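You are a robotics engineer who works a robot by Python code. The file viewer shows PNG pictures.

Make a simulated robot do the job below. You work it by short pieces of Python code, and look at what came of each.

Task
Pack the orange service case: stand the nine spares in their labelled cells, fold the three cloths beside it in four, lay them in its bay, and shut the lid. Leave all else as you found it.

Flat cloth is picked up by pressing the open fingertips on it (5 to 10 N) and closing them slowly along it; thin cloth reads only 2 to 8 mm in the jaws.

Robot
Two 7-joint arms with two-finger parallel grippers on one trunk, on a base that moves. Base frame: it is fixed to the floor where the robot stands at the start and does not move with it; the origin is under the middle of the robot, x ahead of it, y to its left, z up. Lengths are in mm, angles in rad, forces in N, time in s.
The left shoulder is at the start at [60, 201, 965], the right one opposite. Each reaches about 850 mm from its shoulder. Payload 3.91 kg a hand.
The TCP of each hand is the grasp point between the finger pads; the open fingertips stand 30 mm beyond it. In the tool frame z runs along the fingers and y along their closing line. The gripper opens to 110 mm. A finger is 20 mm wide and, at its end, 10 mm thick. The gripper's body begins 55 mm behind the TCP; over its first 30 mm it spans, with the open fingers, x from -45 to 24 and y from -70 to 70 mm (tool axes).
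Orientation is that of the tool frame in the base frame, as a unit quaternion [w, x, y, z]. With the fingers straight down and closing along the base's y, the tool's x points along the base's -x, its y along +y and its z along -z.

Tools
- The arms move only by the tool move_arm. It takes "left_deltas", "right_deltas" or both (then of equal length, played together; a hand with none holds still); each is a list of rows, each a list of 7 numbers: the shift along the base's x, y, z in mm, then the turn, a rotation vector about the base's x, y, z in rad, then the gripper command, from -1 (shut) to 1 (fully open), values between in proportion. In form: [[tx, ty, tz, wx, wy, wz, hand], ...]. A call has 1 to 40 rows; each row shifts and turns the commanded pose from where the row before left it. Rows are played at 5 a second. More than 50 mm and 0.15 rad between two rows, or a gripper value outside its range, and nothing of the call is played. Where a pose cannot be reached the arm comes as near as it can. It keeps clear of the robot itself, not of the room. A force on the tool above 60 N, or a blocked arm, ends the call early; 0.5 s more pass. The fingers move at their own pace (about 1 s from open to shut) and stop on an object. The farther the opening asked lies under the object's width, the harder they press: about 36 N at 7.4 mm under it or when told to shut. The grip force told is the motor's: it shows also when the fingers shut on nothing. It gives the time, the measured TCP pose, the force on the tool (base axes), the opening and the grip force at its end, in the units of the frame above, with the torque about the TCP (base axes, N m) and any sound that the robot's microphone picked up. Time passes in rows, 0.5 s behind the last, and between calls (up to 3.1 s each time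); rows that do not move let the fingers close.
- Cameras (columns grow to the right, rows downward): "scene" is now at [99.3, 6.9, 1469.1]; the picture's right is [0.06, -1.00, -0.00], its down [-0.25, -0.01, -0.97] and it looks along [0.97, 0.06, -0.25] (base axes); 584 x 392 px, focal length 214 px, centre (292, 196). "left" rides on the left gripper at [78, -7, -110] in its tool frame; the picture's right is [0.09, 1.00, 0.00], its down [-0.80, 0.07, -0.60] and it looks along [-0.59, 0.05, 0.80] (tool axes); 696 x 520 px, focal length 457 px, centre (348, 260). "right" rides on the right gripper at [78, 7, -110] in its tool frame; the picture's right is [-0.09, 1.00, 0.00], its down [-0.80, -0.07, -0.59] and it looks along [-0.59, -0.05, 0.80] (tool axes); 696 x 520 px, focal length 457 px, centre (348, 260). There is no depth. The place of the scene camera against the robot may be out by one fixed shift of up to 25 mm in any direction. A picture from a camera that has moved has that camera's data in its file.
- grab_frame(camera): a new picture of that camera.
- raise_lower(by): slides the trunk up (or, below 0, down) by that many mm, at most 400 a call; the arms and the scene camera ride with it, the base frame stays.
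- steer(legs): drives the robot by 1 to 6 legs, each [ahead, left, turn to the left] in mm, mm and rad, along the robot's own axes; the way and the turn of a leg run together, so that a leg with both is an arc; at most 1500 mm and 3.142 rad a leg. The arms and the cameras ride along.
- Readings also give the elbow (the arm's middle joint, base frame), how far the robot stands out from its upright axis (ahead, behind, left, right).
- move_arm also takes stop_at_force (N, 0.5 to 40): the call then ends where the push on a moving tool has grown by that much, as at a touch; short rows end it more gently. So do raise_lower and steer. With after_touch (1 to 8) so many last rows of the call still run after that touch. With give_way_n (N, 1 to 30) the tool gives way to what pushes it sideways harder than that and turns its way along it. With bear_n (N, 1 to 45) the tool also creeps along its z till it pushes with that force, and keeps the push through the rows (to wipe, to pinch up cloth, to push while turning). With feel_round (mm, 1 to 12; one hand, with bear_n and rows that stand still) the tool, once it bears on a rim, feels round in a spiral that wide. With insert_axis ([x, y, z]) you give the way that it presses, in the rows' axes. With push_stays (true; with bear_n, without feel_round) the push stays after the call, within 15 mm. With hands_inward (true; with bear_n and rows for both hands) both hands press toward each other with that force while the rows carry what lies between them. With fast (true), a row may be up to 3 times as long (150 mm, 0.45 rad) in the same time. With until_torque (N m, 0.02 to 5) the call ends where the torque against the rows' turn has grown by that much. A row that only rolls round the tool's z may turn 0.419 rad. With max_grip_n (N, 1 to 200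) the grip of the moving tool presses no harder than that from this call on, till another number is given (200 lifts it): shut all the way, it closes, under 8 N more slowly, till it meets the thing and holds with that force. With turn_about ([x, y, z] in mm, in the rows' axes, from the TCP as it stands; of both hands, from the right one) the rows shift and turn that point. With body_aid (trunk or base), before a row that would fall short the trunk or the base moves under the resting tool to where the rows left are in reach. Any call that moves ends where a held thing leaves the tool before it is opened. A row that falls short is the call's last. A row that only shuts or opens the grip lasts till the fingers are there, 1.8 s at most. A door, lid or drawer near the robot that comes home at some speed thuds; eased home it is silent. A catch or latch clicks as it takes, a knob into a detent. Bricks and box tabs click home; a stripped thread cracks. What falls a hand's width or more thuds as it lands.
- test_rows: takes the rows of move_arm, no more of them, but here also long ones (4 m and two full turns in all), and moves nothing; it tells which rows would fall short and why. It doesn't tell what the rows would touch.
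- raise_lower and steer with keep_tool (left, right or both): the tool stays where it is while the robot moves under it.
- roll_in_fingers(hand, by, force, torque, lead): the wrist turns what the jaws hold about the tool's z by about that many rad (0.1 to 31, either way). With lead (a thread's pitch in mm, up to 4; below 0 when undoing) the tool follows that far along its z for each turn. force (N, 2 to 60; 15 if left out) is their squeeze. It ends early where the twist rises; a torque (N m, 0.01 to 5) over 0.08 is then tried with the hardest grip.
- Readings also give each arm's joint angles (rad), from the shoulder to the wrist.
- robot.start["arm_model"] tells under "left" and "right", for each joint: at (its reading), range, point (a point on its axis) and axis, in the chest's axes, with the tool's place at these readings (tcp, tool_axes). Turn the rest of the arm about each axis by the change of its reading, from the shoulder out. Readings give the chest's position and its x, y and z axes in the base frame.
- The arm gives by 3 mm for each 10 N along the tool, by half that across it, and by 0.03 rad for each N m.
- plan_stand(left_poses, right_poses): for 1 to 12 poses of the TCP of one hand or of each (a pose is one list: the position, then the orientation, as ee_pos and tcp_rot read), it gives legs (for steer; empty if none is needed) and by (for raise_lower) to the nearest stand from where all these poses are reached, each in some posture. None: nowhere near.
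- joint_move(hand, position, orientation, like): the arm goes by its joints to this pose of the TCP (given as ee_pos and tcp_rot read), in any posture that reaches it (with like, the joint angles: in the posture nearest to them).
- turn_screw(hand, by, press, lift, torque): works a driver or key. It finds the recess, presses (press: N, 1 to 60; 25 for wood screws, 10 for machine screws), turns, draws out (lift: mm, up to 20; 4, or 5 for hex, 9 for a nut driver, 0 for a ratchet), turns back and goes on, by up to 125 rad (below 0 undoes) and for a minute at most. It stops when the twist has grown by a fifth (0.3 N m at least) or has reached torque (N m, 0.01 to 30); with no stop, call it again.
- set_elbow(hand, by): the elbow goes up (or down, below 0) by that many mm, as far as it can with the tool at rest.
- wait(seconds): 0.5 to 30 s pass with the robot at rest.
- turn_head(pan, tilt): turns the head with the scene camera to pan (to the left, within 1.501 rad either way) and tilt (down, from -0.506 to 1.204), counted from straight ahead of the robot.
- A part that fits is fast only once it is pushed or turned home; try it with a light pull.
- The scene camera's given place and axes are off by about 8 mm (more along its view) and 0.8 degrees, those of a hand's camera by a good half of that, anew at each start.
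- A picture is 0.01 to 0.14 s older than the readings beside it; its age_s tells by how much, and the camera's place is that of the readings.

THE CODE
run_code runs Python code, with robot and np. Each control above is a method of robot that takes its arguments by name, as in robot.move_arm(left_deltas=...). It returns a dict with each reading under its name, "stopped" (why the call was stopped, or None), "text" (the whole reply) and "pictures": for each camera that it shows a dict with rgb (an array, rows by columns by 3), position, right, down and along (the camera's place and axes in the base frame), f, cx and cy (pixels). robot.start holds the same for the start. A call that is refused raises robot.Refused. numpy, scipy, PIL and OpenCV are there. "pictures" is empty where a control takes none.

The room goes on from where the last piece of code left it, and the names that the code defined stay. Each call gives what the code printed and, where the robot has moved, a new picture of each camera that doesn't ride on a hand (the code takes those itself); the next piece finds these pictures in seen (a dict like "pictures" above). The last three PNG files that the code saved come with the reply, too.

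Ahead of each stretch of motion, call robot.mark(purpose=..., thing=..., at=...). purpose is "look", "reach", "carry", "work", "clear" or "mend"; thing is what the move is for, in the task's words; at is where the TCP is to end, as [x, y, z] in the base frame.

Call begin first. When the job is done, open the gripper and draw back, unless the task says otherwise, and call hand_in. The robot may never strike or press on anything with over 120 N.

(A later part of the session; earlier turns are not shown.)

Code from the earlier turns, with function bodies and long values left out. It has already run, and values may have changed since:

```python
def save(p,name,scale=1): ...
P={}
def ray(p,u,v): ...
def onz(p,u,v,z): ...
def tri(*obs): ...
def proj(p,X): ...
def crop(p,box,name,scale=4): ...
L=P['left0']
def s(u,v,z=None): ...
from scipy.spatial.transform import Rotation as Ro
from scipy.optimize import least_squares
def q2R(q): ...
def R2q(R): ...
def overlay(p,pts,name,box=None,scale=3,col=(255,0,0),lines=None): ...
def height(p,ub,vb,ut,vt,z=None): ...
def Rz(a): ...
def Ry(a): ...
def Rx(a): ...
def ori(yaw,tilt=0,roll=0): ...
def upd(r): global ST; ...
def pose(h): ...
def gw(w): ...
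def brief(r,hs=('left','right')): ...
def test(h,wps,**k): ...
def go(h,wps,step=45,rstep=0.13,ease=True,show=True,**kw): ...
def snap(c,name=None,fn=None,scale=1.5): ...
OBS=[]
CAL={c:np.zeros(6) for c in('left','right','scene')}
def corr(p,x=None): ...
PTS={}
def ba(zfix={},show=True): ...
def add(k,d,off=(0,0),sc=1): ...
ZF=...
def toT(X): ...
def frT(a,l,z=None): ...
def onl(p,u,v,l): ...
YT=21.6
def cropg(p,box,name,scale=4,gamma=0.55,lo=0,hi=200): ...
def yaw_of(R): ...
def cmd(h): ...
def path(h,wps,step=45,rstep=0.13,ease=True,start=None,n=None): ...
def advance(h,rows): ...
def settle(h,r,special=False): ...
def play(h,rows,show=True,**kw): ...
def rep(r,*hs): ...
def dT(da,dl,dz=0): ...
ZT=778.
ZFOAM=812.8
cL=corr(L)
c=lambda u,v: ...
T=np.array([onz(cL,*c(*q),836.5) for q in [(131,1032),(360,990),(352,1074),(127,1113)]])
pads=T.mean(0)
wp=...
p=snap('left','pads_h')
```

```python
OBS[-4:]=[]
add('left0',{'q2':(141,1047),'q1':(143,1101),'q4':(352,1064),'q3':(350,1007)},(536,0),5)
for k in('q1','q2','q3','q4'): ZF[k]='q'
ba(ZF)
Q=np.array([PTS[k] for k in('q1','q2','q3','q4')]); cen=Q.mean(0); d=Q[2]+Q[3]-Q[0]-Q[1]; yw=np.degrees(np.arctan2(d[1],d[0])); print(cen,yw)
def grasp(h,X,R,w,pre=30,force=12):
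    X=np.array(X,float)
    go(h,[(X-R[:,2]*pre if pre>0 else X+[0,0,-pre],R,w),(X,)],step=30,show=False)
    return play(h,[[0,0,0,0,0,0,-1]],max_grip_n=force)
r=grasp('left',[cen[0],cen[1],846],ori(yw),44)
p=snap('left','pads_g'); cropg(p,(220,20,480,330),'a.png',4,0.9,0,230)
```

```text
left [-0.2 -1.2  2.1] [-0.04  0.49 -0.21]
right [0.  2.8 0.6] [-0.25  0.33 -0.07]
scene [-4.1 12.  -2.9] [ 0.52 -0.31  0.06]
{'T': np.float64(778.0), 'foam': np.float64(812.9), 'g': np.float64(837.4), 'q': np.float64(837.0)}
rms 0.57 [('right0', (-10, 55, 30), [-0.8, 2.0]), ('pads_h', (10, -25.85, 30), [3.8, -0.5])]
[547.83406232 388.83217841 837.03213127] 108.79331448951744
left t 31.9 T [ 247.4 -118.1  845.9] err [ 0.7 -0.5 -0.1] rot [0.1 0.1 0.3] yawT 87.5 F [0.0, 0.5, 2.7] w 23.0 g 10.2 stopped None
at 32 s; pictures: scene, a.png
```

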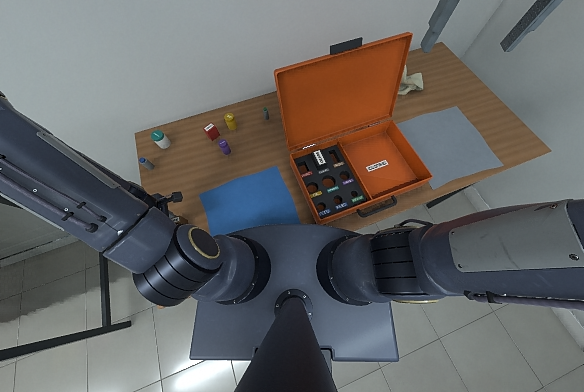

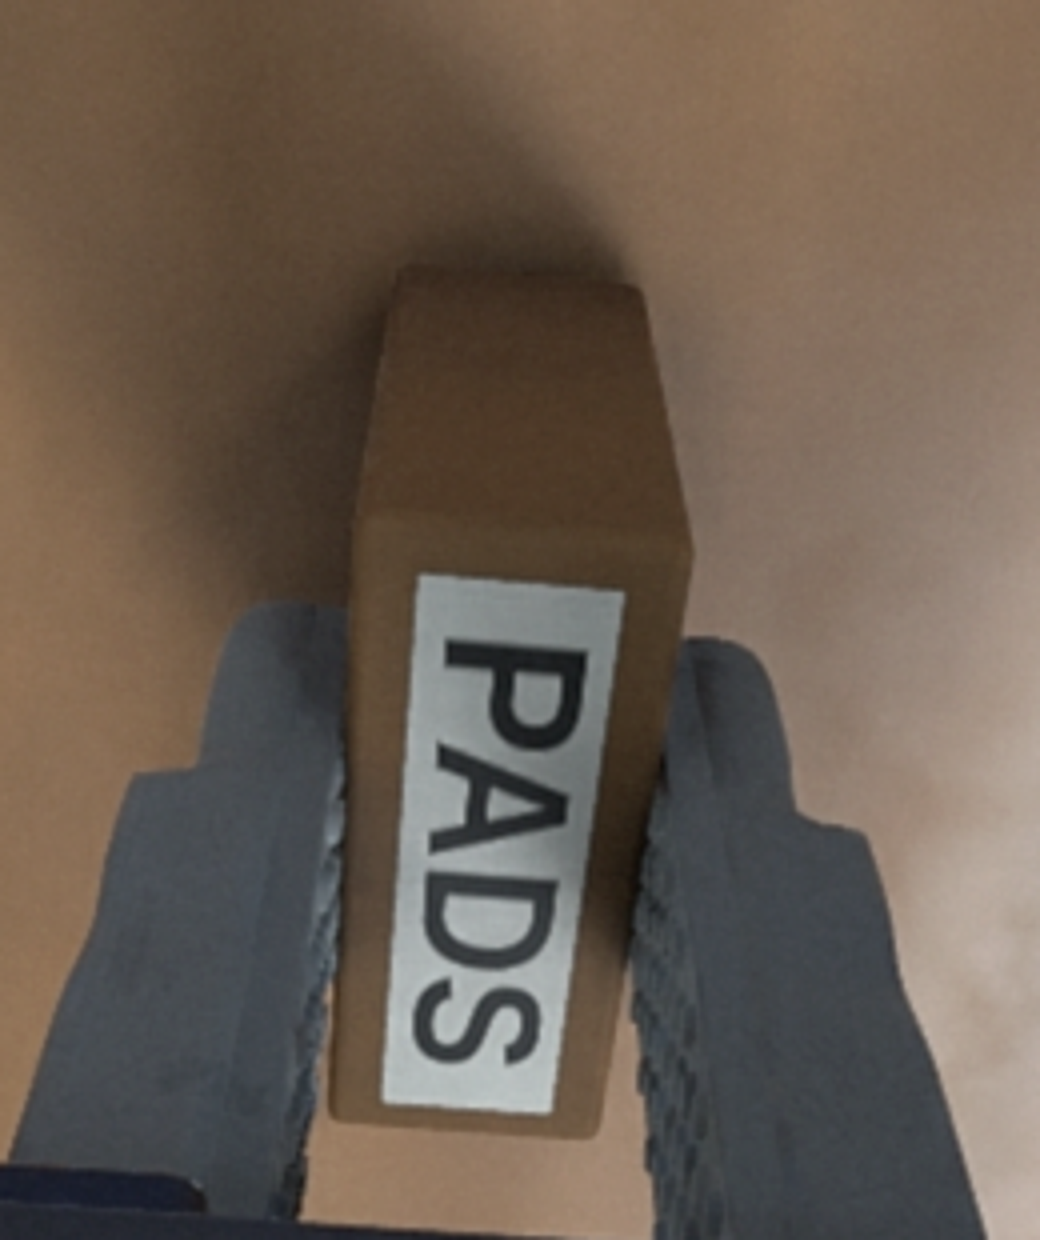

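```python
OBS[:]=[o for o in OBS if not(o[0]=='pads_h' and o[1]==(10,-25.85,30))]
ba(ZF,False)
def inhand(p,pts,z,off,sc):
    pc=corr(p); return np.array([p['tR'].T@(onz(pc,off[0]+u/sc,off[1]+v/sc,z)-p['tp']) for u,v in pts])
Qh=inhand(P['pads_g'],[(419,573),(626,591),(551,1114),(383,1101)],837,(220,20),4); print(Qh.round(1),Qh.mean(0))
d=Qh[2]+Qh[3]-Qh[0]-Qh[1]; print('yaw in tool',np.degrees(np.arctan2(d[1],-d[0])))
print('foam edge',toT(onz(corr(P['c1']),297/2,421/2,ZFOAM)),toT(onz(corr(P['c1']),1018/2,478/2,ZFOAM)))
cp=np.mean([PTS[k] for k in('p1','p2','p3','p4')],0); print(toT(cp))
off=Qh.mean(0); Rg=ori(YT-0.2-np.degrees(np.arctan2(d[1],-d[0])))
tgt=cp-Rg@np.array([off[0],off[1],0]); 
robot.mark(purpose="carry",thing="PADS box",at=[*tgt[:2],852])
p0,R0=cmd('left')
wp=[(p0+[0,0,45],),(frT(270,-200,935),ori(95)),(frT(280,-660,945),ori(30)),([*tgt[:2],925],Rg),([*tgt[:2],886],)]
print(test('left',wp))
```

```text
[[ 23.   -8.6   8.9]
 [ 23.    5.9   8.9]
 [-25.5   5.9   8.9]
 [-25.4  -8.4   8.9]] [-1.21372514 -1.30585698  8.90048108]
yaw in tool 0.11040336363400263
foam edge [ 334.4 -779.1  812.8] [ 333.4 -583.5  812.8]
[ 287.2 -747.3  813. ]
every row is in reach
at 32 s; pictures: scene
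```

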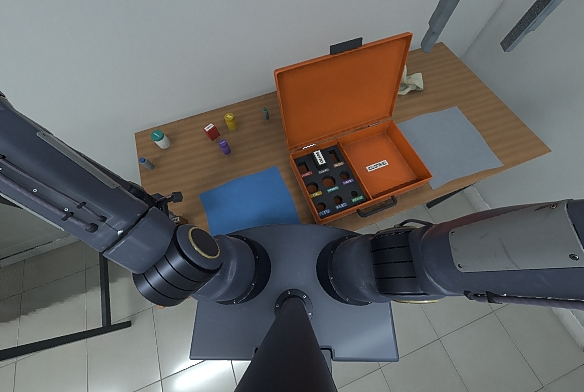

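```python
r=go('left',wp)
p=snap('left','c4'); cropg(p,(200,0,560,330),'a.png',4,0.7,5,160)
```

```text
left t 36.6 T [ 286.2 -745.9  886.3] err [0.2 0.1 0.3] rot [0.1 0.2 0.1] yawT -0.2 F [-0.1, -0.4, -0.5] w 23.0 g 9.5 stopped None
at 37 s; pictures: scene, a.png
```

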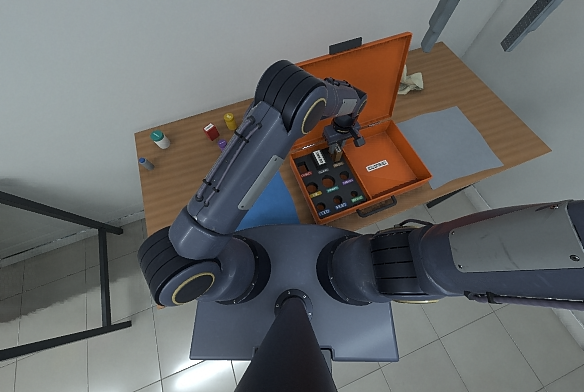

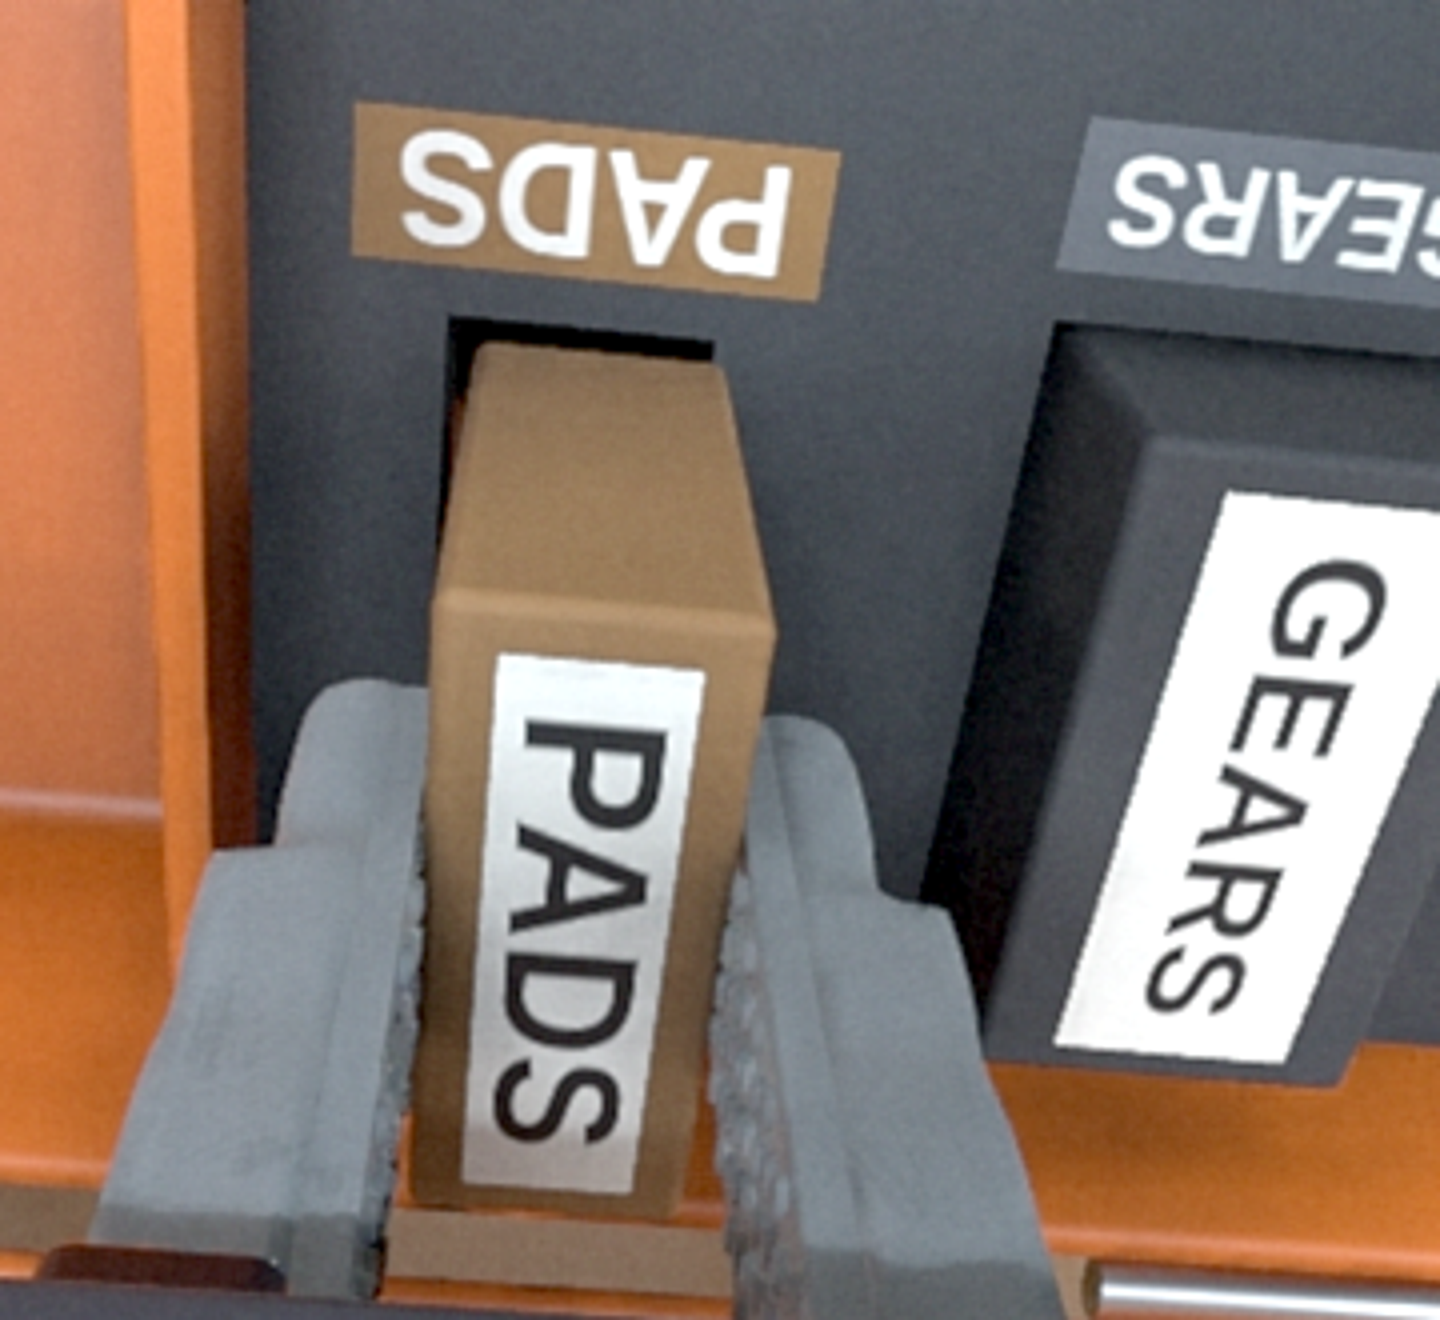

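```python
pc=corr(P['c4']); c=lambda u,v:(200+u/4,v/4)
print('cell',[toT(onz(pc,*c(*q),ZFOAM)) for q in [(447,314),(714,339)]],'known',toT(PTS['p1']),toT(PTS['p2']))
print('label',[toT(onz(pc,*c(*q),ZFOAM)) for q in [(356,101),(843,152),(819,303),(352,254)]],toT(PTS['pL1']),toT(PTS['pL3']))
print('bottom',[toT(onz(pc,*c(*q),818.4)) for q in [(476,342),(723,366)]])
print('top',[toT(onz(pc,*c(*q),877.4)) for q in [(433,596),(778,625),(682,1219),(410,1203)]])
print('toplabel',[toT(onz(pc,*c(*q),877.4)) for q in [(497,655),(706,672),(631,1193),(463,1182)]])
for k in ('gears_g','pads_g','c2','c4','left0','pads_h'):
    p=P[k]; print(k,(p['tR'].T@(np.array(p['position'])-p['tp'])).round(1),(p['tR'].T@np.array(p['along'])).round(4))
```

```text
cell [array([ 258.1, -760.4,  812.8]), array([ 258.1, -734.7,  812.8])] known [ 258.4 -760.1  813. ] [ 258.5 -734.4  813. ]
label [array([ 240.5, -769.4,  812.8]), array([ 240.6, -725.1,  812.8]), array([ 253.9, -725.1,  812.8]), array([ 253.5, -769.6,  812.8])] [ 240.7 -769.4  813. ] [ 254.3 -725.2  813. ]
bottom [array([ 258.9, -757.4,  818.4]), array([ 259. , -734.1,  818.4])]
top [array([ 259.3, -757.7,  877.4]), array([ 259.3, -734.1,  877.4]), array([ 313.8, -734. ,  877.4]), array([ 314. , -757.3,  877.4])]
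toplabel [array([ 263.2, -753.1,  877.4]), array([ 263.2, -738.6,  877.4]), array([ 311.3, -738.7,  877.4]), array([ 311.3, -753. ,  877.4])]
gears_g [  77.1   -6.6 -110.7] [-0.5911  0.0543  0.8048]
pads_g [  77.3   -7.5 -110.8] [-0.5924  0.0513  0.804 ]
c2 [  77.1   -6.2 -110.7] [-0.591   0.0528  0.8049]
c4 [  77.2   -6.2 -110.6] [-0.5917  0.0523  0.8046]
left0 [  77.6   -6.2 -110.6] [-0.5926  0.0529  0.8038]
pads_h [  77.5   -7.8 -110.5] [-0.5933  0.0538  0.8033]
at 37 s; pictures: none, as the robot has not moved
```

```python
MOUNT={'left':np.array([77.8,-7,-110.1]),'right':np.array([77.8,7,-110.1])}
M0={}
for c_ in('left','right'):
    Ms=[P[k]['tR'].T@np.array([P[k]['right'],P[k]['down'],P[k]['along']]).T for k in P if P[k].get('cam')==c_]
    U,_,Vt=np.linalg.svd(np.mean(Ms,0)); M0[c_]=U@Vt
def corr(p,x=None):
    c=p.get('cam','scene'); x=CAL[c] if x is None else x
    if '_M' not in p:
        M=np.array([p['right'],p['down'],p['along']],float).T
        U,_,Vt=np.linalg.svd(M); p['_M']=U@Vt; p['_pos']=np.array(p['position'],float)
        if c!='scene':
            p['tR']=p['_M']@M0[c].T; p['_pos']=p['tp']+p['tR']@MOUNT[c]
    M=p['_M']; M2=M@Ro.from_rotvec(x[3:]).as_matrix()
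    q=dict(p); q.update(position=p['_pos']+M@x[:3],right=M2[:,0],down=M2[:,1],along=M2[:,2]); return q
add('c4',{'p1':(447,314),'p2':(714,339),'pL1':(356,101),'pL2':(843,152),'pL3':(819,303),'pL4':(352,254),'gL1':(1093,116),'gL4':(1056,268)},(200,0),4)
add('pads_g',{'q1':(419,573),'q2':(626,591),'q3':(551,1114),'q4':(383,1101)},(220,20),4)
ba(ZF)
def insert(h,da,dl,depth,**kw):
    n=int(np.ceil((depth-4)/5))
    rows=[[*dT(da,dl,-1),0,0,0,-1],[0,0,-3,0,0,0,-1]]+[[0,0,-(depth-4)/n,0,0,0,-1]]*n
    return play(h,rows,stop_at_force=kw.get('f',4))
r=insert('left',-0.3,-1.7,37)
p=snap('left','c5'); cropg(p,(200,0,560,330),'a.png',3,0.7,5,160)
```

```text
left [ 0.3 -0.5  2. ] [-0.02  0.47 -0.19]
right [-0.   2.9 -0. ] [-0.23  0.31 -0.08]
scene [-3.9 11.9 -2.8] [ 0.52 -0.3   0.07]
{'T': np.float64(778.2), 'foam': np.float64(812.6), 'g': np.float64(837.0), 'q': np.float64(837.1)}
rms 0.71 [('gears_h', (-10, -34.5, 30), [0.5, 2.1]), ('gears_h', 'g1', [2.2, -0.0]), ('pads_h', 'q1', [-4.3, 0.4]), ('pads_h', 'q2', [-5.5, 0.0]), ('pads_h', 'q3', [-3.9, -0.5]), ('pads_h', 'q4', [-2.7, 0.2])]
left t 39.1 T [ 285.9 -747.2  851.8] err [0. 0. 0.] rot [0. 0. 0.] yawT -0.2 F [-0.1, -0.1, -0.2] w 23.0 g 9.8 stopped stopped in row 9 (left hand): the force on the tool changed by as much as was asked; the commanded pose now lies on the row's line, as far along as the tool got
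  >> stopped in row 9 (left hand): the force on the tool changed by as much as was asked; the commanded pose now lies on the row's line, as far along as the tool got
at 39 s; pictures: scene, a.png
```

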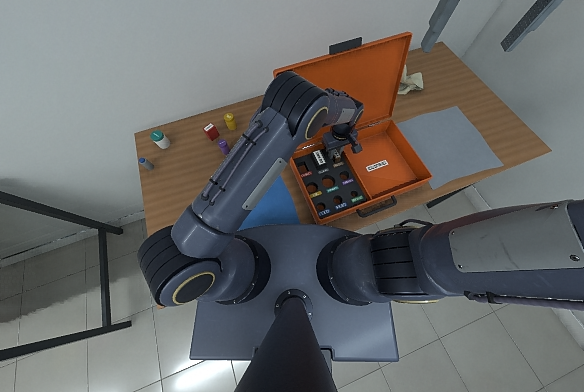

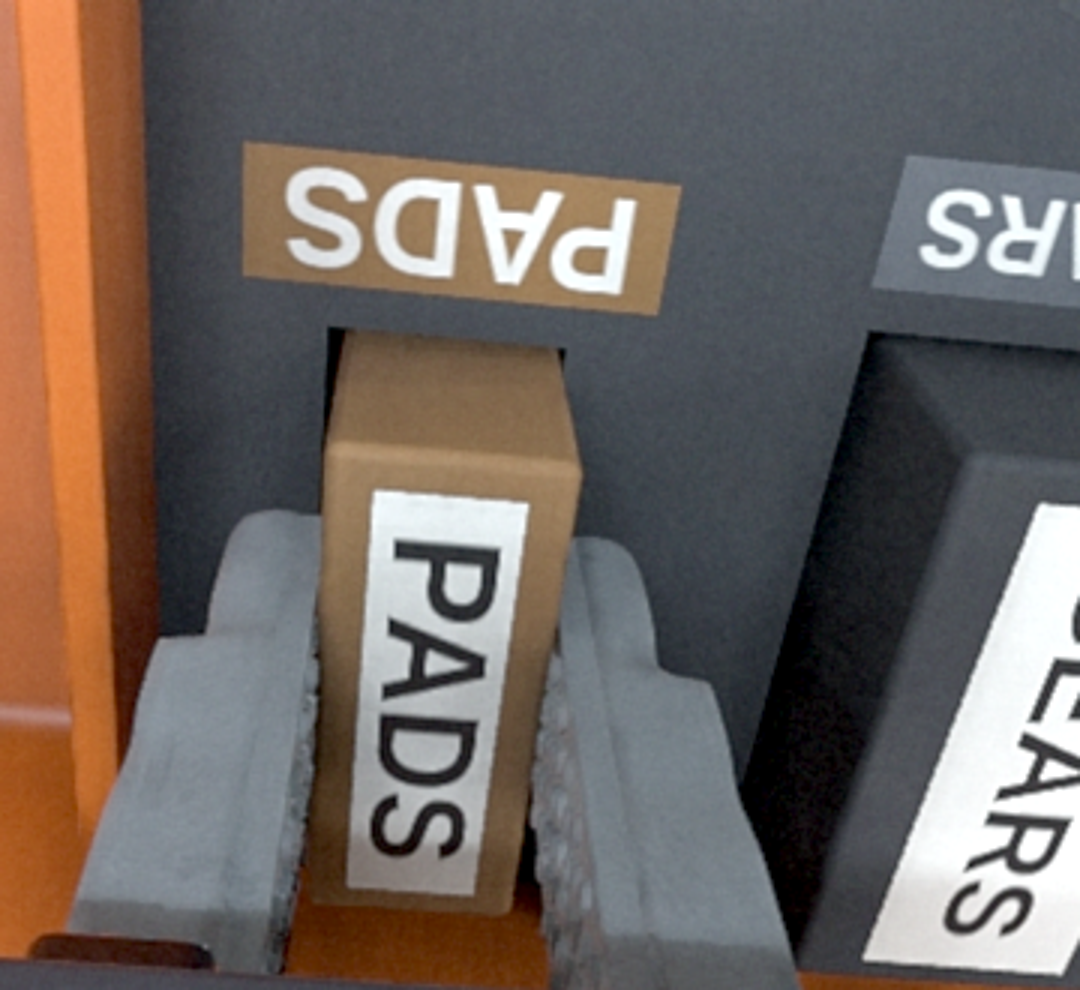

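```python
OBS[:]=[o for o in OBS if o[0] not in('pads_g','gears_g')]
ba(ZF)
robot.mark(purpose="clear",thing="PADS box",at=frT(286,-747,900).tolist())
r=play('left',[[0,0,0,0,0,0,gw(30)]],show=False)
X=frT(586,-326,925)
robot.mark(purpose="reach",thing="FUSES box",at=[*X[:2],846])
wp=[(frT(285,-747,895),None,30),(frT(275,-690,935),ori(YT-5),34),(frT(300,-480,945),ori(YT-25),50),(X,ori(YT-64),52)]
print(test('left',wp+[([*X[:2],846],)]))
```

```text
left [ 0.3 -0.4  2. ] [ 0.01  0.48 -0.17]
right [-0.   2.9 -0. ] [-0.23  0.31 -0.08]
scene [-4.  12.  -2.9] [ 0.51 -0.3   0.06]
{'T': np.float64(778.0), 'foam': np.float64(812.6), 'g': np.float64(838.4), 'q': np.float64(838.5)}
rms 0.48 [('right0', (-10, 55, 30), [-0.7, 2.0]), ('gears_h', (-10, -34.5, 30), [0.6, 2.1])]
every row is in reach
at 40 s; pictures: scene
```

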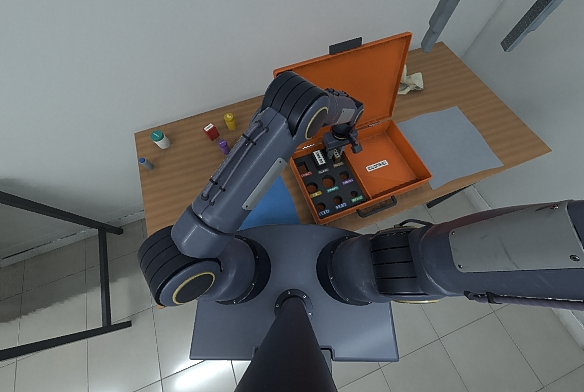

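```python
r=go('left',wp)
p=snap('left','fuses_h'); cropg(p,(0,0,696,330),'a.png',2.2,0.9,0,230); cropg(p,(240,0,460,240),'b.png',5,0.9,0,230)
```

```text
left t 44.6 T [ 585.8 -327.1  924.6] err [ 0.2 -1.1 -0.4] rot [-0.4  0.2 -0.1] yawT -64.1 F [-0.3, 0.0, 0.1] w 53.0 g 0.0 stopped None
at 45 s; pictures: scene, a.png, b.png
```

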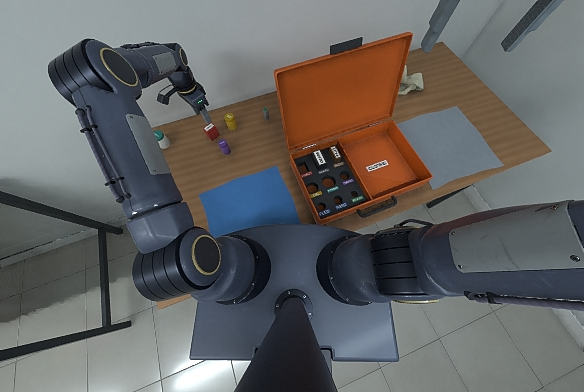

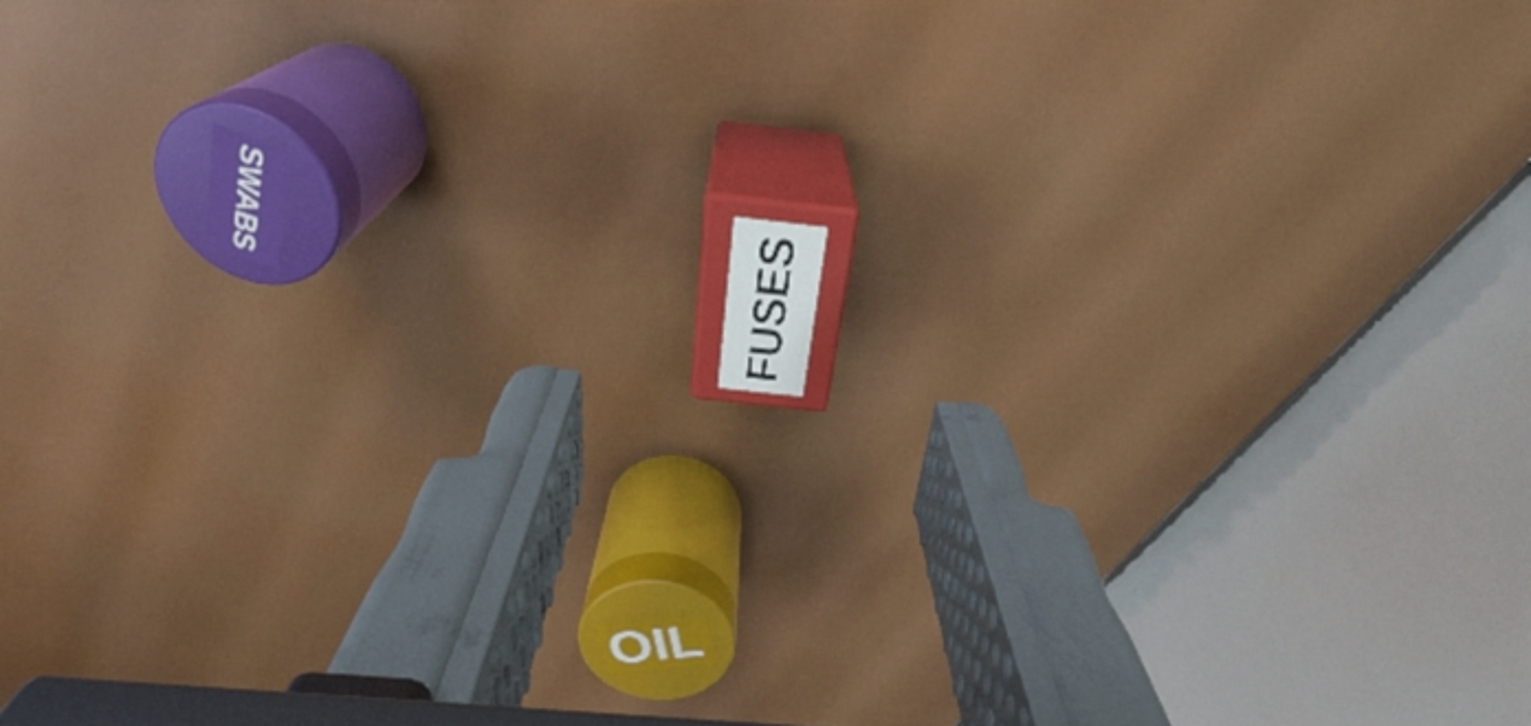

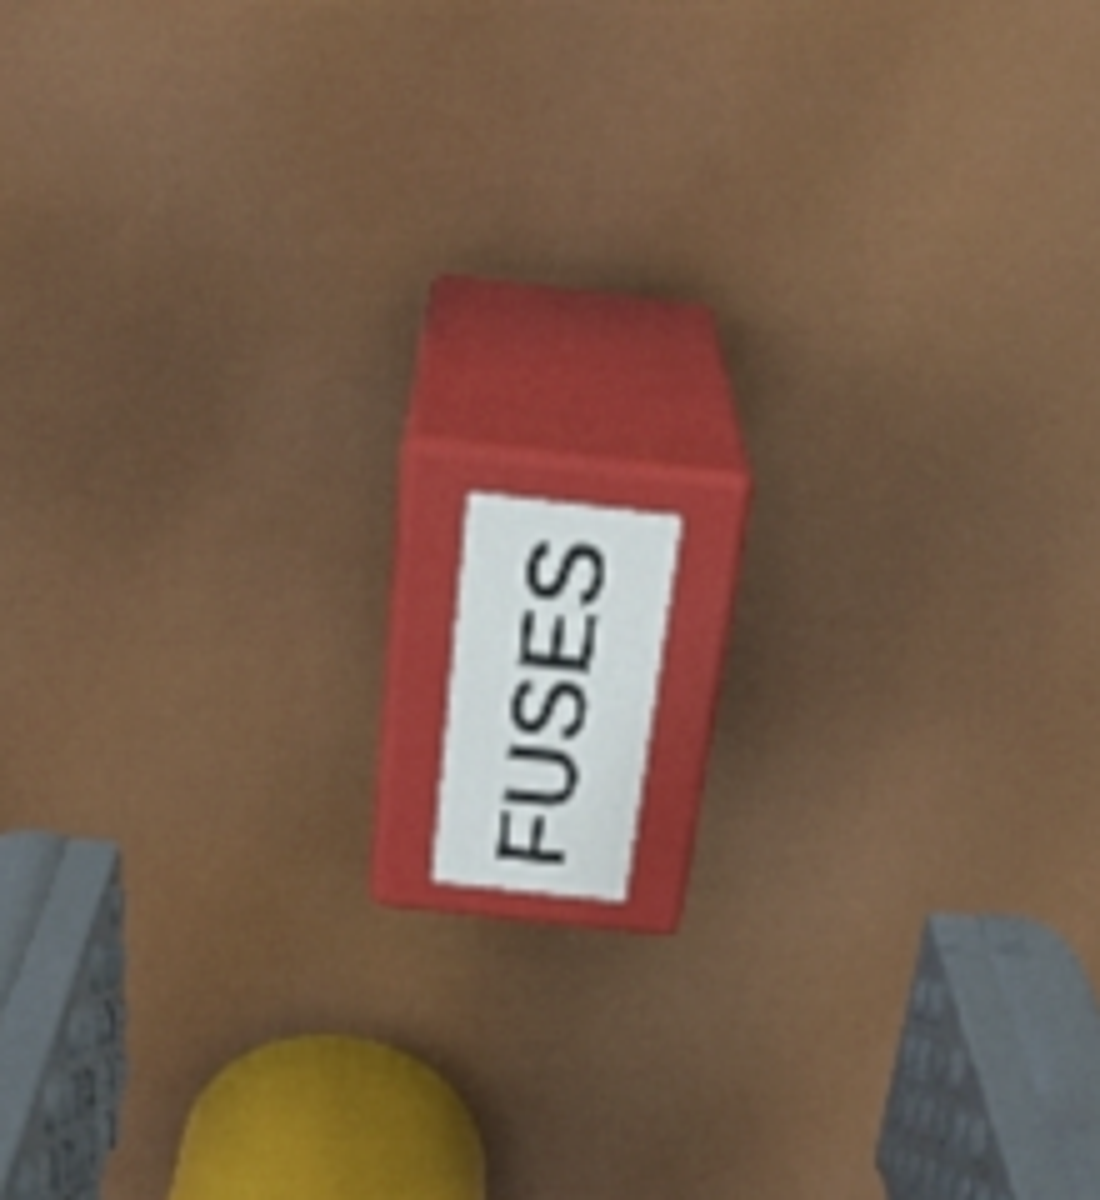

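```python
pc=corr(P['fuses_h']); c=lambda u,v:(240+u/5,v/5)
print(height(pc,*c(433,274),*c(402,436)),height(pc,*c(713,307),*c(752,471)))
for z in (836,838):
    Q=np.array([onz(pc,*c(*q),z) for q in [(468,491),(683,517),(626,903),(432,882)]]); d=Q[2]+Q[3]-Q[0]-Q[1]
    B=np.array([onz(pc,*c(*q),z) for q in [(402,436),(752,471),(677,935),(372,902)]])
    print(z,Q.mean(0),toT(Q.mean(0)),np.degrees(np.arctan2(d[1],d[0])),B.mean(0),np.linalg.norm(B[1]-B[0]),np.linalg.norm(B[2]-B[1]))
def cyl(p,top,bot,off=(0,0),sc=1,zb=None,zt=None,dr=0):
    pc=corr(p); zb=ZT if zb is None else zb
    f=lambda q,z:onz(pc,off[0]+q[0]/sc,off[1]+q[1]/sc,z)[:2]
    def res(x):
        z=x[3] if zt is None else zt
        return [np.linalg.norm(f(q,z)-x[:2])-x[2] for q in top]+[np.linalg.norm(f(q,zb)-x[:2])-x[2]-dr for q in bot]+[(x[3]-838)*1e-3]
    c0=np.mean([f(q,838 if zt is None else zt) for q in top],0)
    s_=least_squares(res,[*c0,15,838]); x=s_.x
    print('centre',x[:2].round(1),toT(x[:2]),'dia',round(2*x[2],1),'top',round(x[3],1),'res',np.abs(s_.fun).max().round(2)); return x
sw=cyl(P['fuses_h'],[(154,165),(180,112),(220,99),(300,132),(340,205),(322,264),(275,284),(190,245)],[(340,43),(390,63),(422,110),(427,145)],sc=2.2)
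oi=cyl(P['fuses_h'],[(579,635),(600,596),(657,580),(715,598),(736,640),(712,682),(660,698),(600,678)],[(615,482),(640,462),(675,455),(715,468),(738,497)],sc=2.2)
```

```text
(array([916.6, 323.5, 778. ]), array([916.4, 323.4, 836.3])) (array([936.8, 345. , 778. ]), array([936.8, 345. , 834.9]))
836 [943.04374461 318.97606508 836.        ] [ 588.7 -327.8  836. ] -43.42818344392109 [942.37456024 319.30764948 836.        ] 29.599520271923925 43.848958969724244
838 [942.39771343 319.45768834 838.        ] [ 588.3 -327.1  838. ] -43.42818344392109 [941.73532848 319.78590359 838.        ] 29.29876654435597 43.40342006439857
centre [864.8 254.3] [ 492.2 -359.1] dia 33.9 top 837.9 res 0.29
centre [995. 244.] [ 609.4 -416.6] dia 39.8 top 837.9 res 0.64
at 45 s; pictures: none, as the robot has not moved
```

```python
r=grasp('left',[942.5,319.4,846],ori(-43.4),48)
p=snap('left','fuses_g'); cropg(p,(220,20,480,330),'a.png',4,0.9,0,230)
```

```text
left t 47.8 T [ 588.2 -327.5  845.9] err [ 0.  -0.4 -0.1] rot [-0.6  0.3  0.1] yawT -64.9 F [-0.2, 0.1, 0.4] w 29.0 g 9.8 stopped None
at 48 s; pictures: scene, a.png
```

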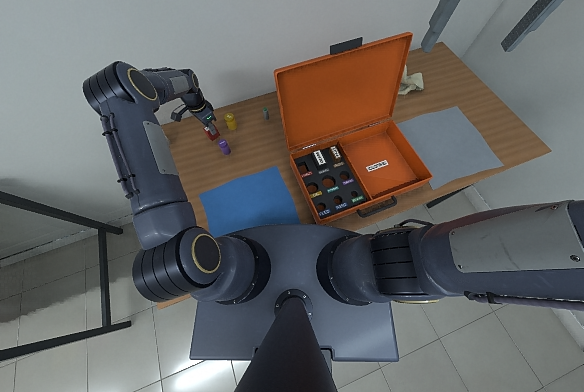

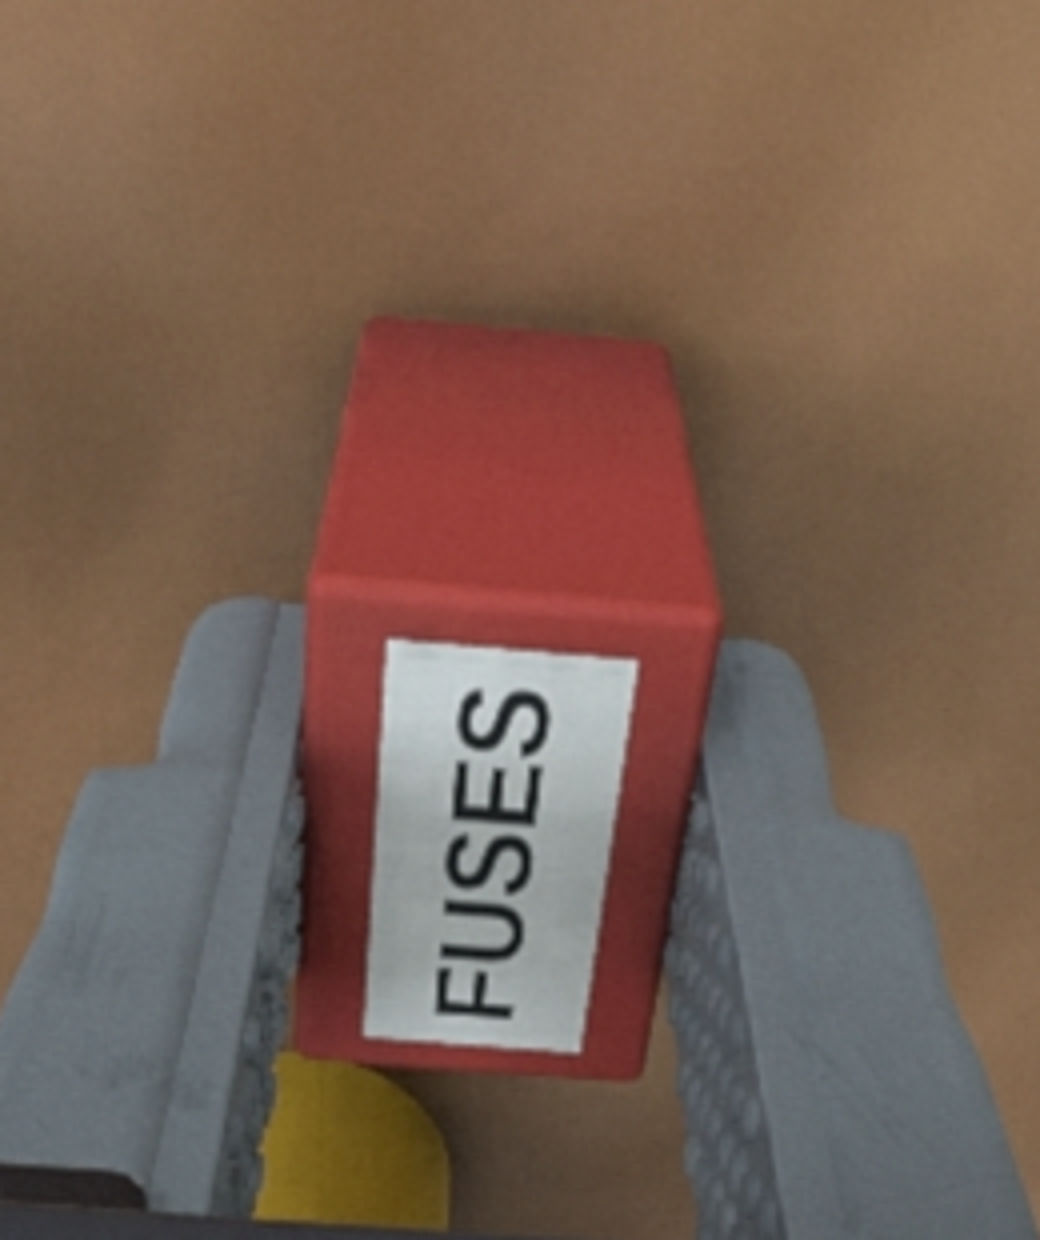

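```python
def toolx(p,u,v,x=10):
    o,d=ray(corr(p),u,v); o=p['tR'].T@(o-p['tp']); d=p['tR'].T@d; return (o+d*(x-o[0])/d[0]).round(1)
p=P['fuses_g']; c=lambda u,v:(220+u/4,20+v/4)
for q in [(305,605),(205,612),(157,763),(92,770),(0,1000),(720,638),(800,665),(835,820),(903,838),(945,985),(1035,1230)]: print(q,toolx(p,*c(*q)))
Qh=inhand(p,[(387,639),(639,660),(580,1053),(364,1034)],837,(220,20),4); print(Qh.round(1),Qh.mean(0))
d=Qh[2]+Qh[3]-Qh[0]-Qh[1]; ya=np.degrees(np.arctan2(d[1],-d[0])); print('yaw in tool',ya)
cp=np.mean([PTS[k] for k in('f1','f2','f3','f4')],0); print(toT(cp))
pc=corr(P['c1']); print('wall',[toT(onz(pc,u/2,v/2,844)) for u,v in [(1060,565),(1085,560),(1270,60),(1310,60)]], [toT(onz(pc,u/2,v/2,ZFOAM)) for u,v in [(1018,478),(1190,10)]])
```

```text
(305, 605) [ 10.  -16.5  29.8]
(205, 612) [ 10.  -24.3  27. ]
(157, 763) [ 10.  -24.5   3. ]
(92, 770) [ 10.  -28.7   1.4]
(0, 1000) [ 10.  -29.4 -24.7]
(720, 638) [10.  18.  30.3]
(800, 665) [10.  24.3 26.6]
(835, 820) [10.  23.6  2.6]
(903, 838) [10.  28.3  0.9]
(945, 985) [ 10.   27.8 -16.4]
(1035, 1230) [ 10.   28.4 -38.1]
[[ 18.   -9.2   8.9]
 [ 18.2   8.7   8.8]
 [-18.1   8.8   8.9]
 [-17.9  -9.1   9.1]] [ 0.05066875 -0.15663416  8.90206114]
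yaw in tool 0.15778249732758437
[ 287.5 -615.2  812.6]
wall [array([ 338.3, -580.2,  844. ]), array([ 336.1, -574.4,  844. ]), array([ 221.9, -581.9,  844. ]), array([ 221.2, -574.8,  844. ])] [array([ 333. , -583.6,  812.8]), array([ 218.2, -584.1,  812.8])]
at 48 s; pictures: none, as the robot has not moved
```

```python
Rg=ori(YT-0.2-ya); tgt=cp.copy()
robot.mark(purpose="carry",thing="FUSES box",at=[*tgt[:2],852])
p0,R0=cmd('left')
wp=[(p0+[0,0,50],),(frT(540,-330,930),ori(YT-55)),(frT(300,-470,940),ori(YT-12)),(frT(285,-590,932),Rg),([*tgt[:2],912],),([*tgt[:2],886],)]
print(test('left',wp))
r=go('left',wp)
p=snap('left','c6'); cropg(p,(200,0,560,330),'a.png',4,0.7,5,160)
```

```text
every row is in reach
left t 51.8 T [ 287.9 -615.2  885. ] err [ 0.5  0.1 -1. ] rot [-0.3 -0.1 -0.2] yawT -0.5 F [0.0, -0.5, -0.3] w 29.1 g 10.4 stopped None
at 52 s; pictures: scene, a.png
```

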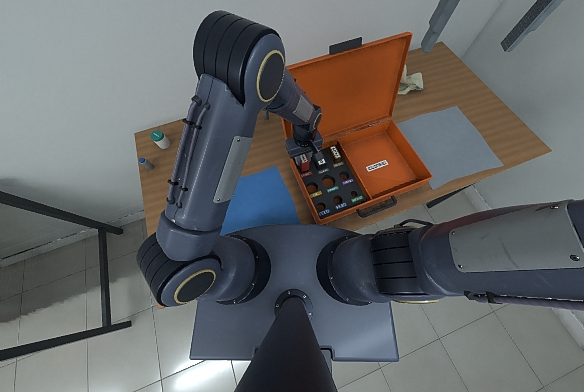

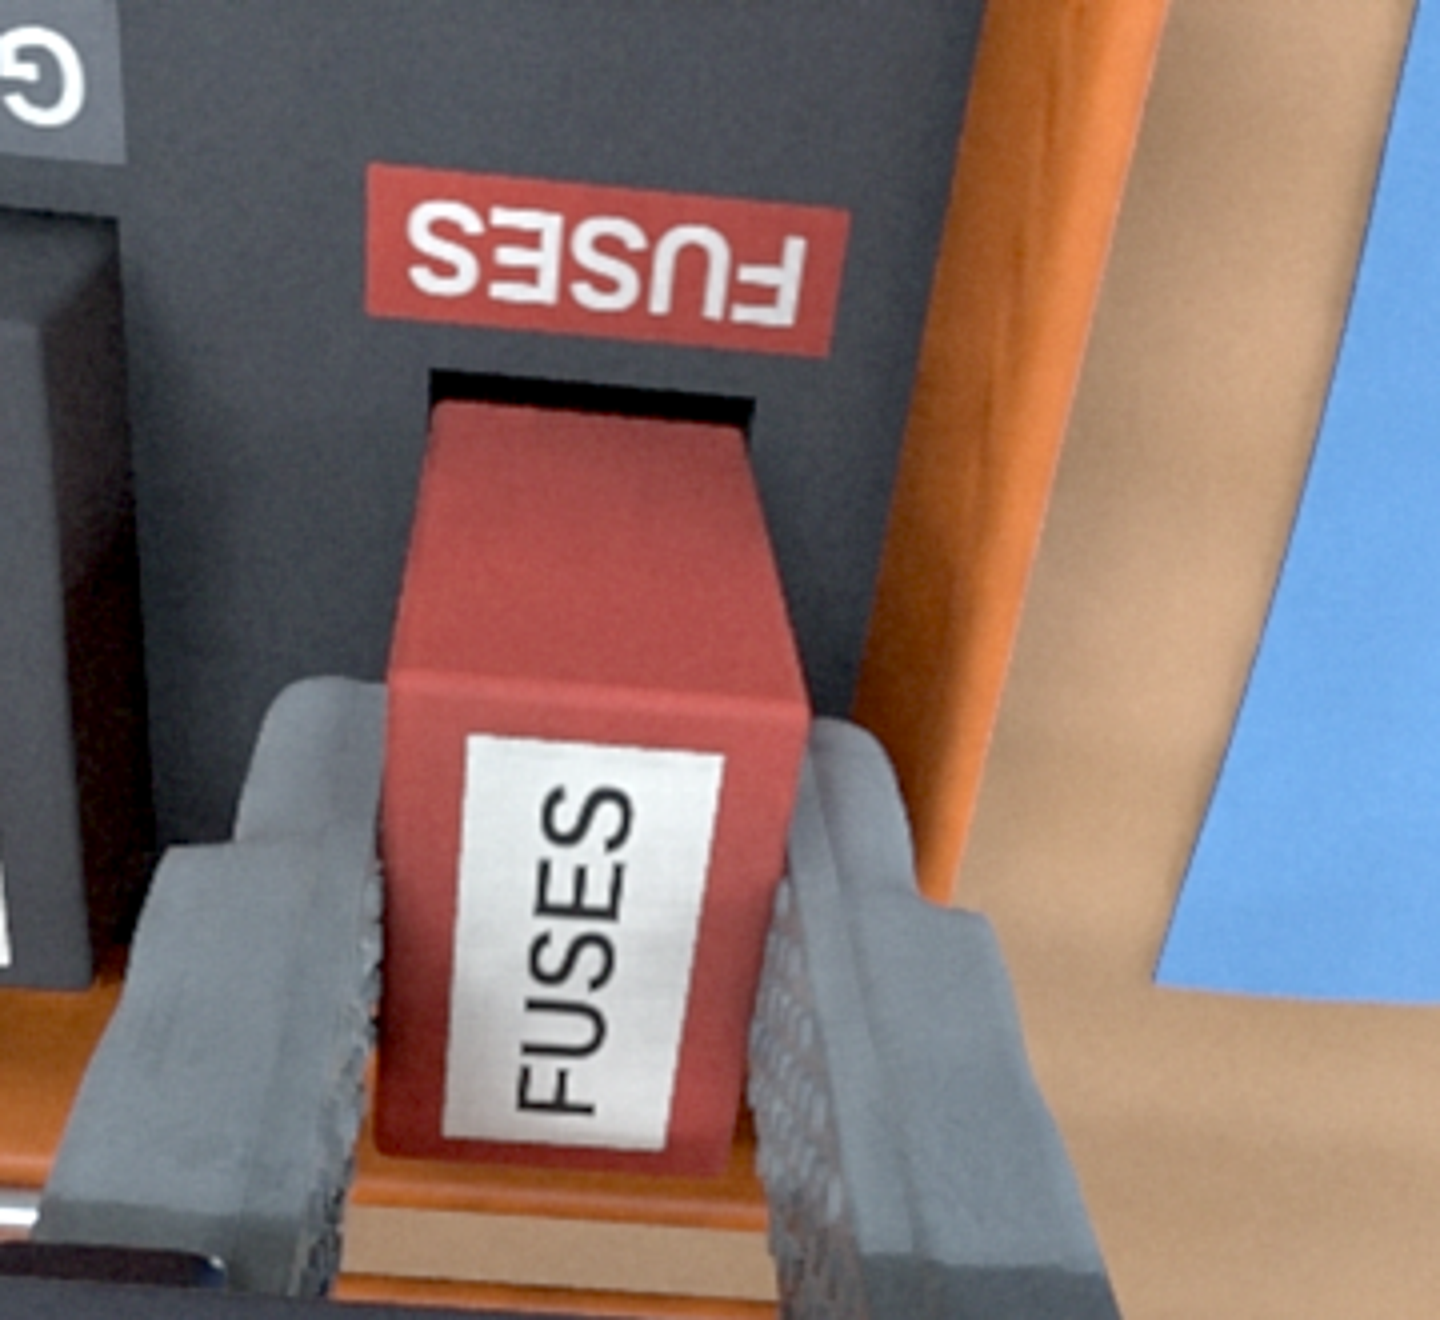

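```python
pc=corr(P['c6']); c=lambda u,v:(200+u/4,v/4)
C=np.array([toT(onz(pc,*c(*q),ZFOAM)) for q in [(430,368),(756,398)]]); print(C,toT(PTS['f1']),toT(PTS['f2']))
B=np.array([toT(onz(pc,*c(*q),817.1)) for q in [(435,401),(745,429)]]); print(B)
da=C[:,0].mean()+1.1-B[:,0].mean(); dl=C[:,1].mean()-B[:,1].mean(); print(da,dl)
e=toT(pose('left')[0])-toT(cmd('left')[0])
r=insert('left',da,dl,37)
p=snap('left','c7'); cropg(p,(200,0,560,330),'a.png',3,0.7,5,160)
```

```text
[[ 264.6 -631.5  812.8]
 [ 264.7 -599.8  812.8]] [ 264.6 -631.1  812.5] [ 264.8 -599.3  812.6]
[[ 266.3 -630.7  817.1]
 [ 266.4 -600.9  817.1]]
-0.6000000000000227 0.14999999999997726
left t 53.1 T [ 286.5 -615.   879.4] err [0. 0. 0.] rot [0. 0. 0.] yawT -0.5 F [-0.4, -0.3, -0.5] w 29.1 g 10.3 stopped stopped in row 4 (left hand): the force on the tool changed by as much as was asked; the commanded pose now lies on the row's line, as far along as the tool got
  >> stopped in row 4 (left hand): the force on the tool changed by as much as was asked; the commanded pose now lies on the row's line, as far along as the tool got
at 53 s; pictures: scene, a.png
```

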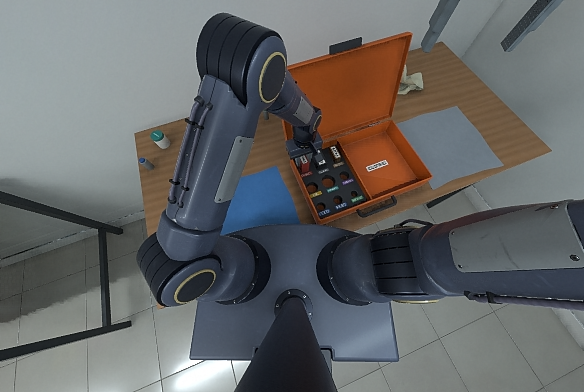

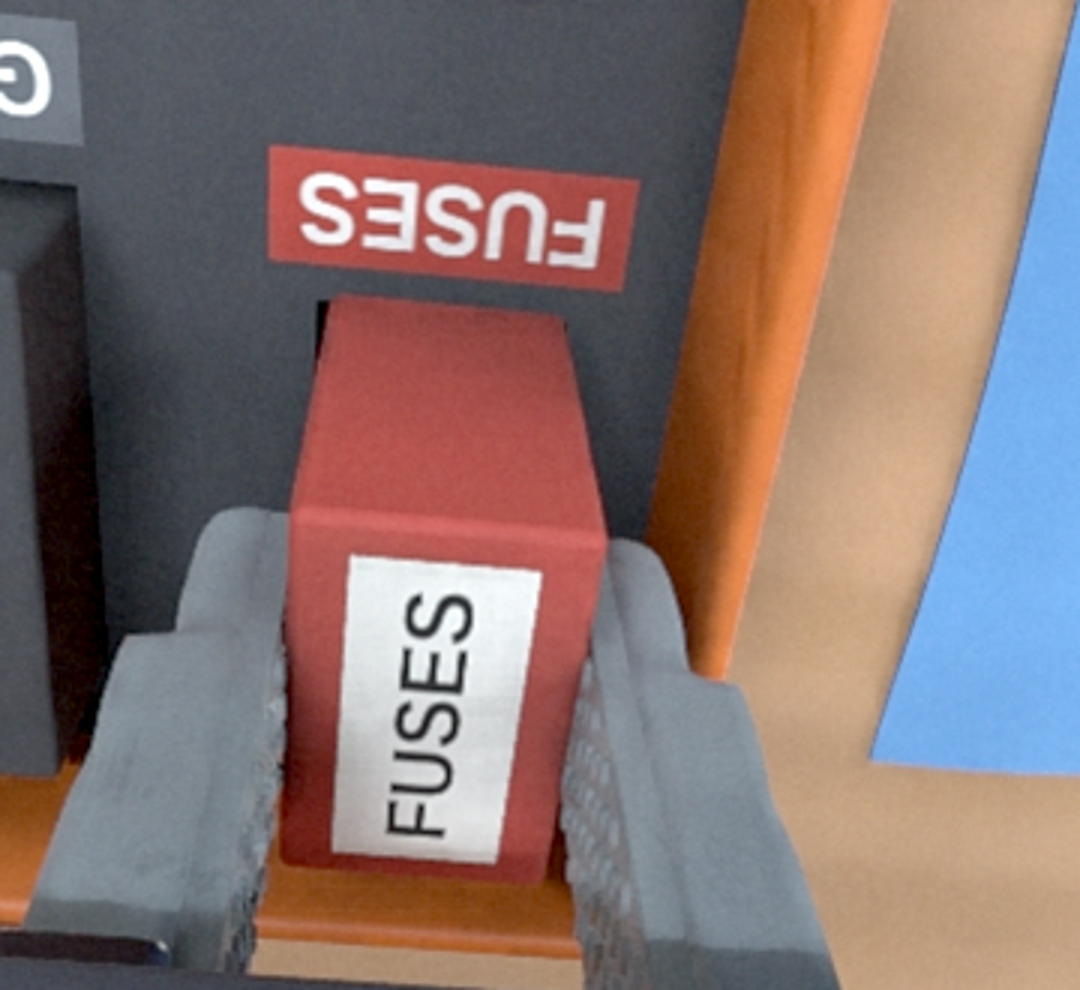

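```python
pc=corr(P['c7']); c=lambda u,v:(200+u/3,v/3)
C=np.array([toT(onz(pc,*c(*q),ZFOAM)) for q in [(317,298),(567,323)]]); print(C)
B=np.array([toT(onz(pc,*c(*q),ZFOAM)) for q in [(331,294),(565,316)]]); print(B)
print([toT(onz(pc,*c(*q),871)) for q in [(350,555),(543,572),(497,865),(332,850)]])
r=play('left',[[*dT(1.0,-0.2,1.2),0,0,0,-1],[*dT(0.7,-0.2,0),0,0,0,-1],[0,0,-3,0,0,0,-1]]+[[0,0,-5,0,0,0,-1]]*6,stop_at_force=4)
p=snap('left','c8'); cropg(p,(200,0,560,330),'a.png',3,0.7,5,160)
```

```text
[[ 264.3 -631.5  812.8]
 [ 264.7 -599.7  812.8]]
[[ 263.6 -629.8  812.8]
 [ 263.8 -600.1  812.8]]
[array([ 269.8, -623.9,  871. ]), array([ 270. , -605.6,  871. ]), array([ 306.4, -605.9,  871. ]), array([ 305.9, -624.2,  871. ])]
left t 55.7 T [ 288.2 -614.6  849.8] err [0. 0. 0.] rot [0. 0. 0.] yawT -0.5 F [-0.4, -0.4, 0.0] w 29.1 g 10.4 stopped stopped in row 9 (left hand): the force on the tool changed by as much as was asked; the commanded pose now lies on the row's line, as far along as the tool got
  >> stopped in row 9 (left hand): the force on the tool changed by as much as was asked; the commanded pose now lies on the row's line, as far along as the tool got
at 56 s; pictures: scene, a.png
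```

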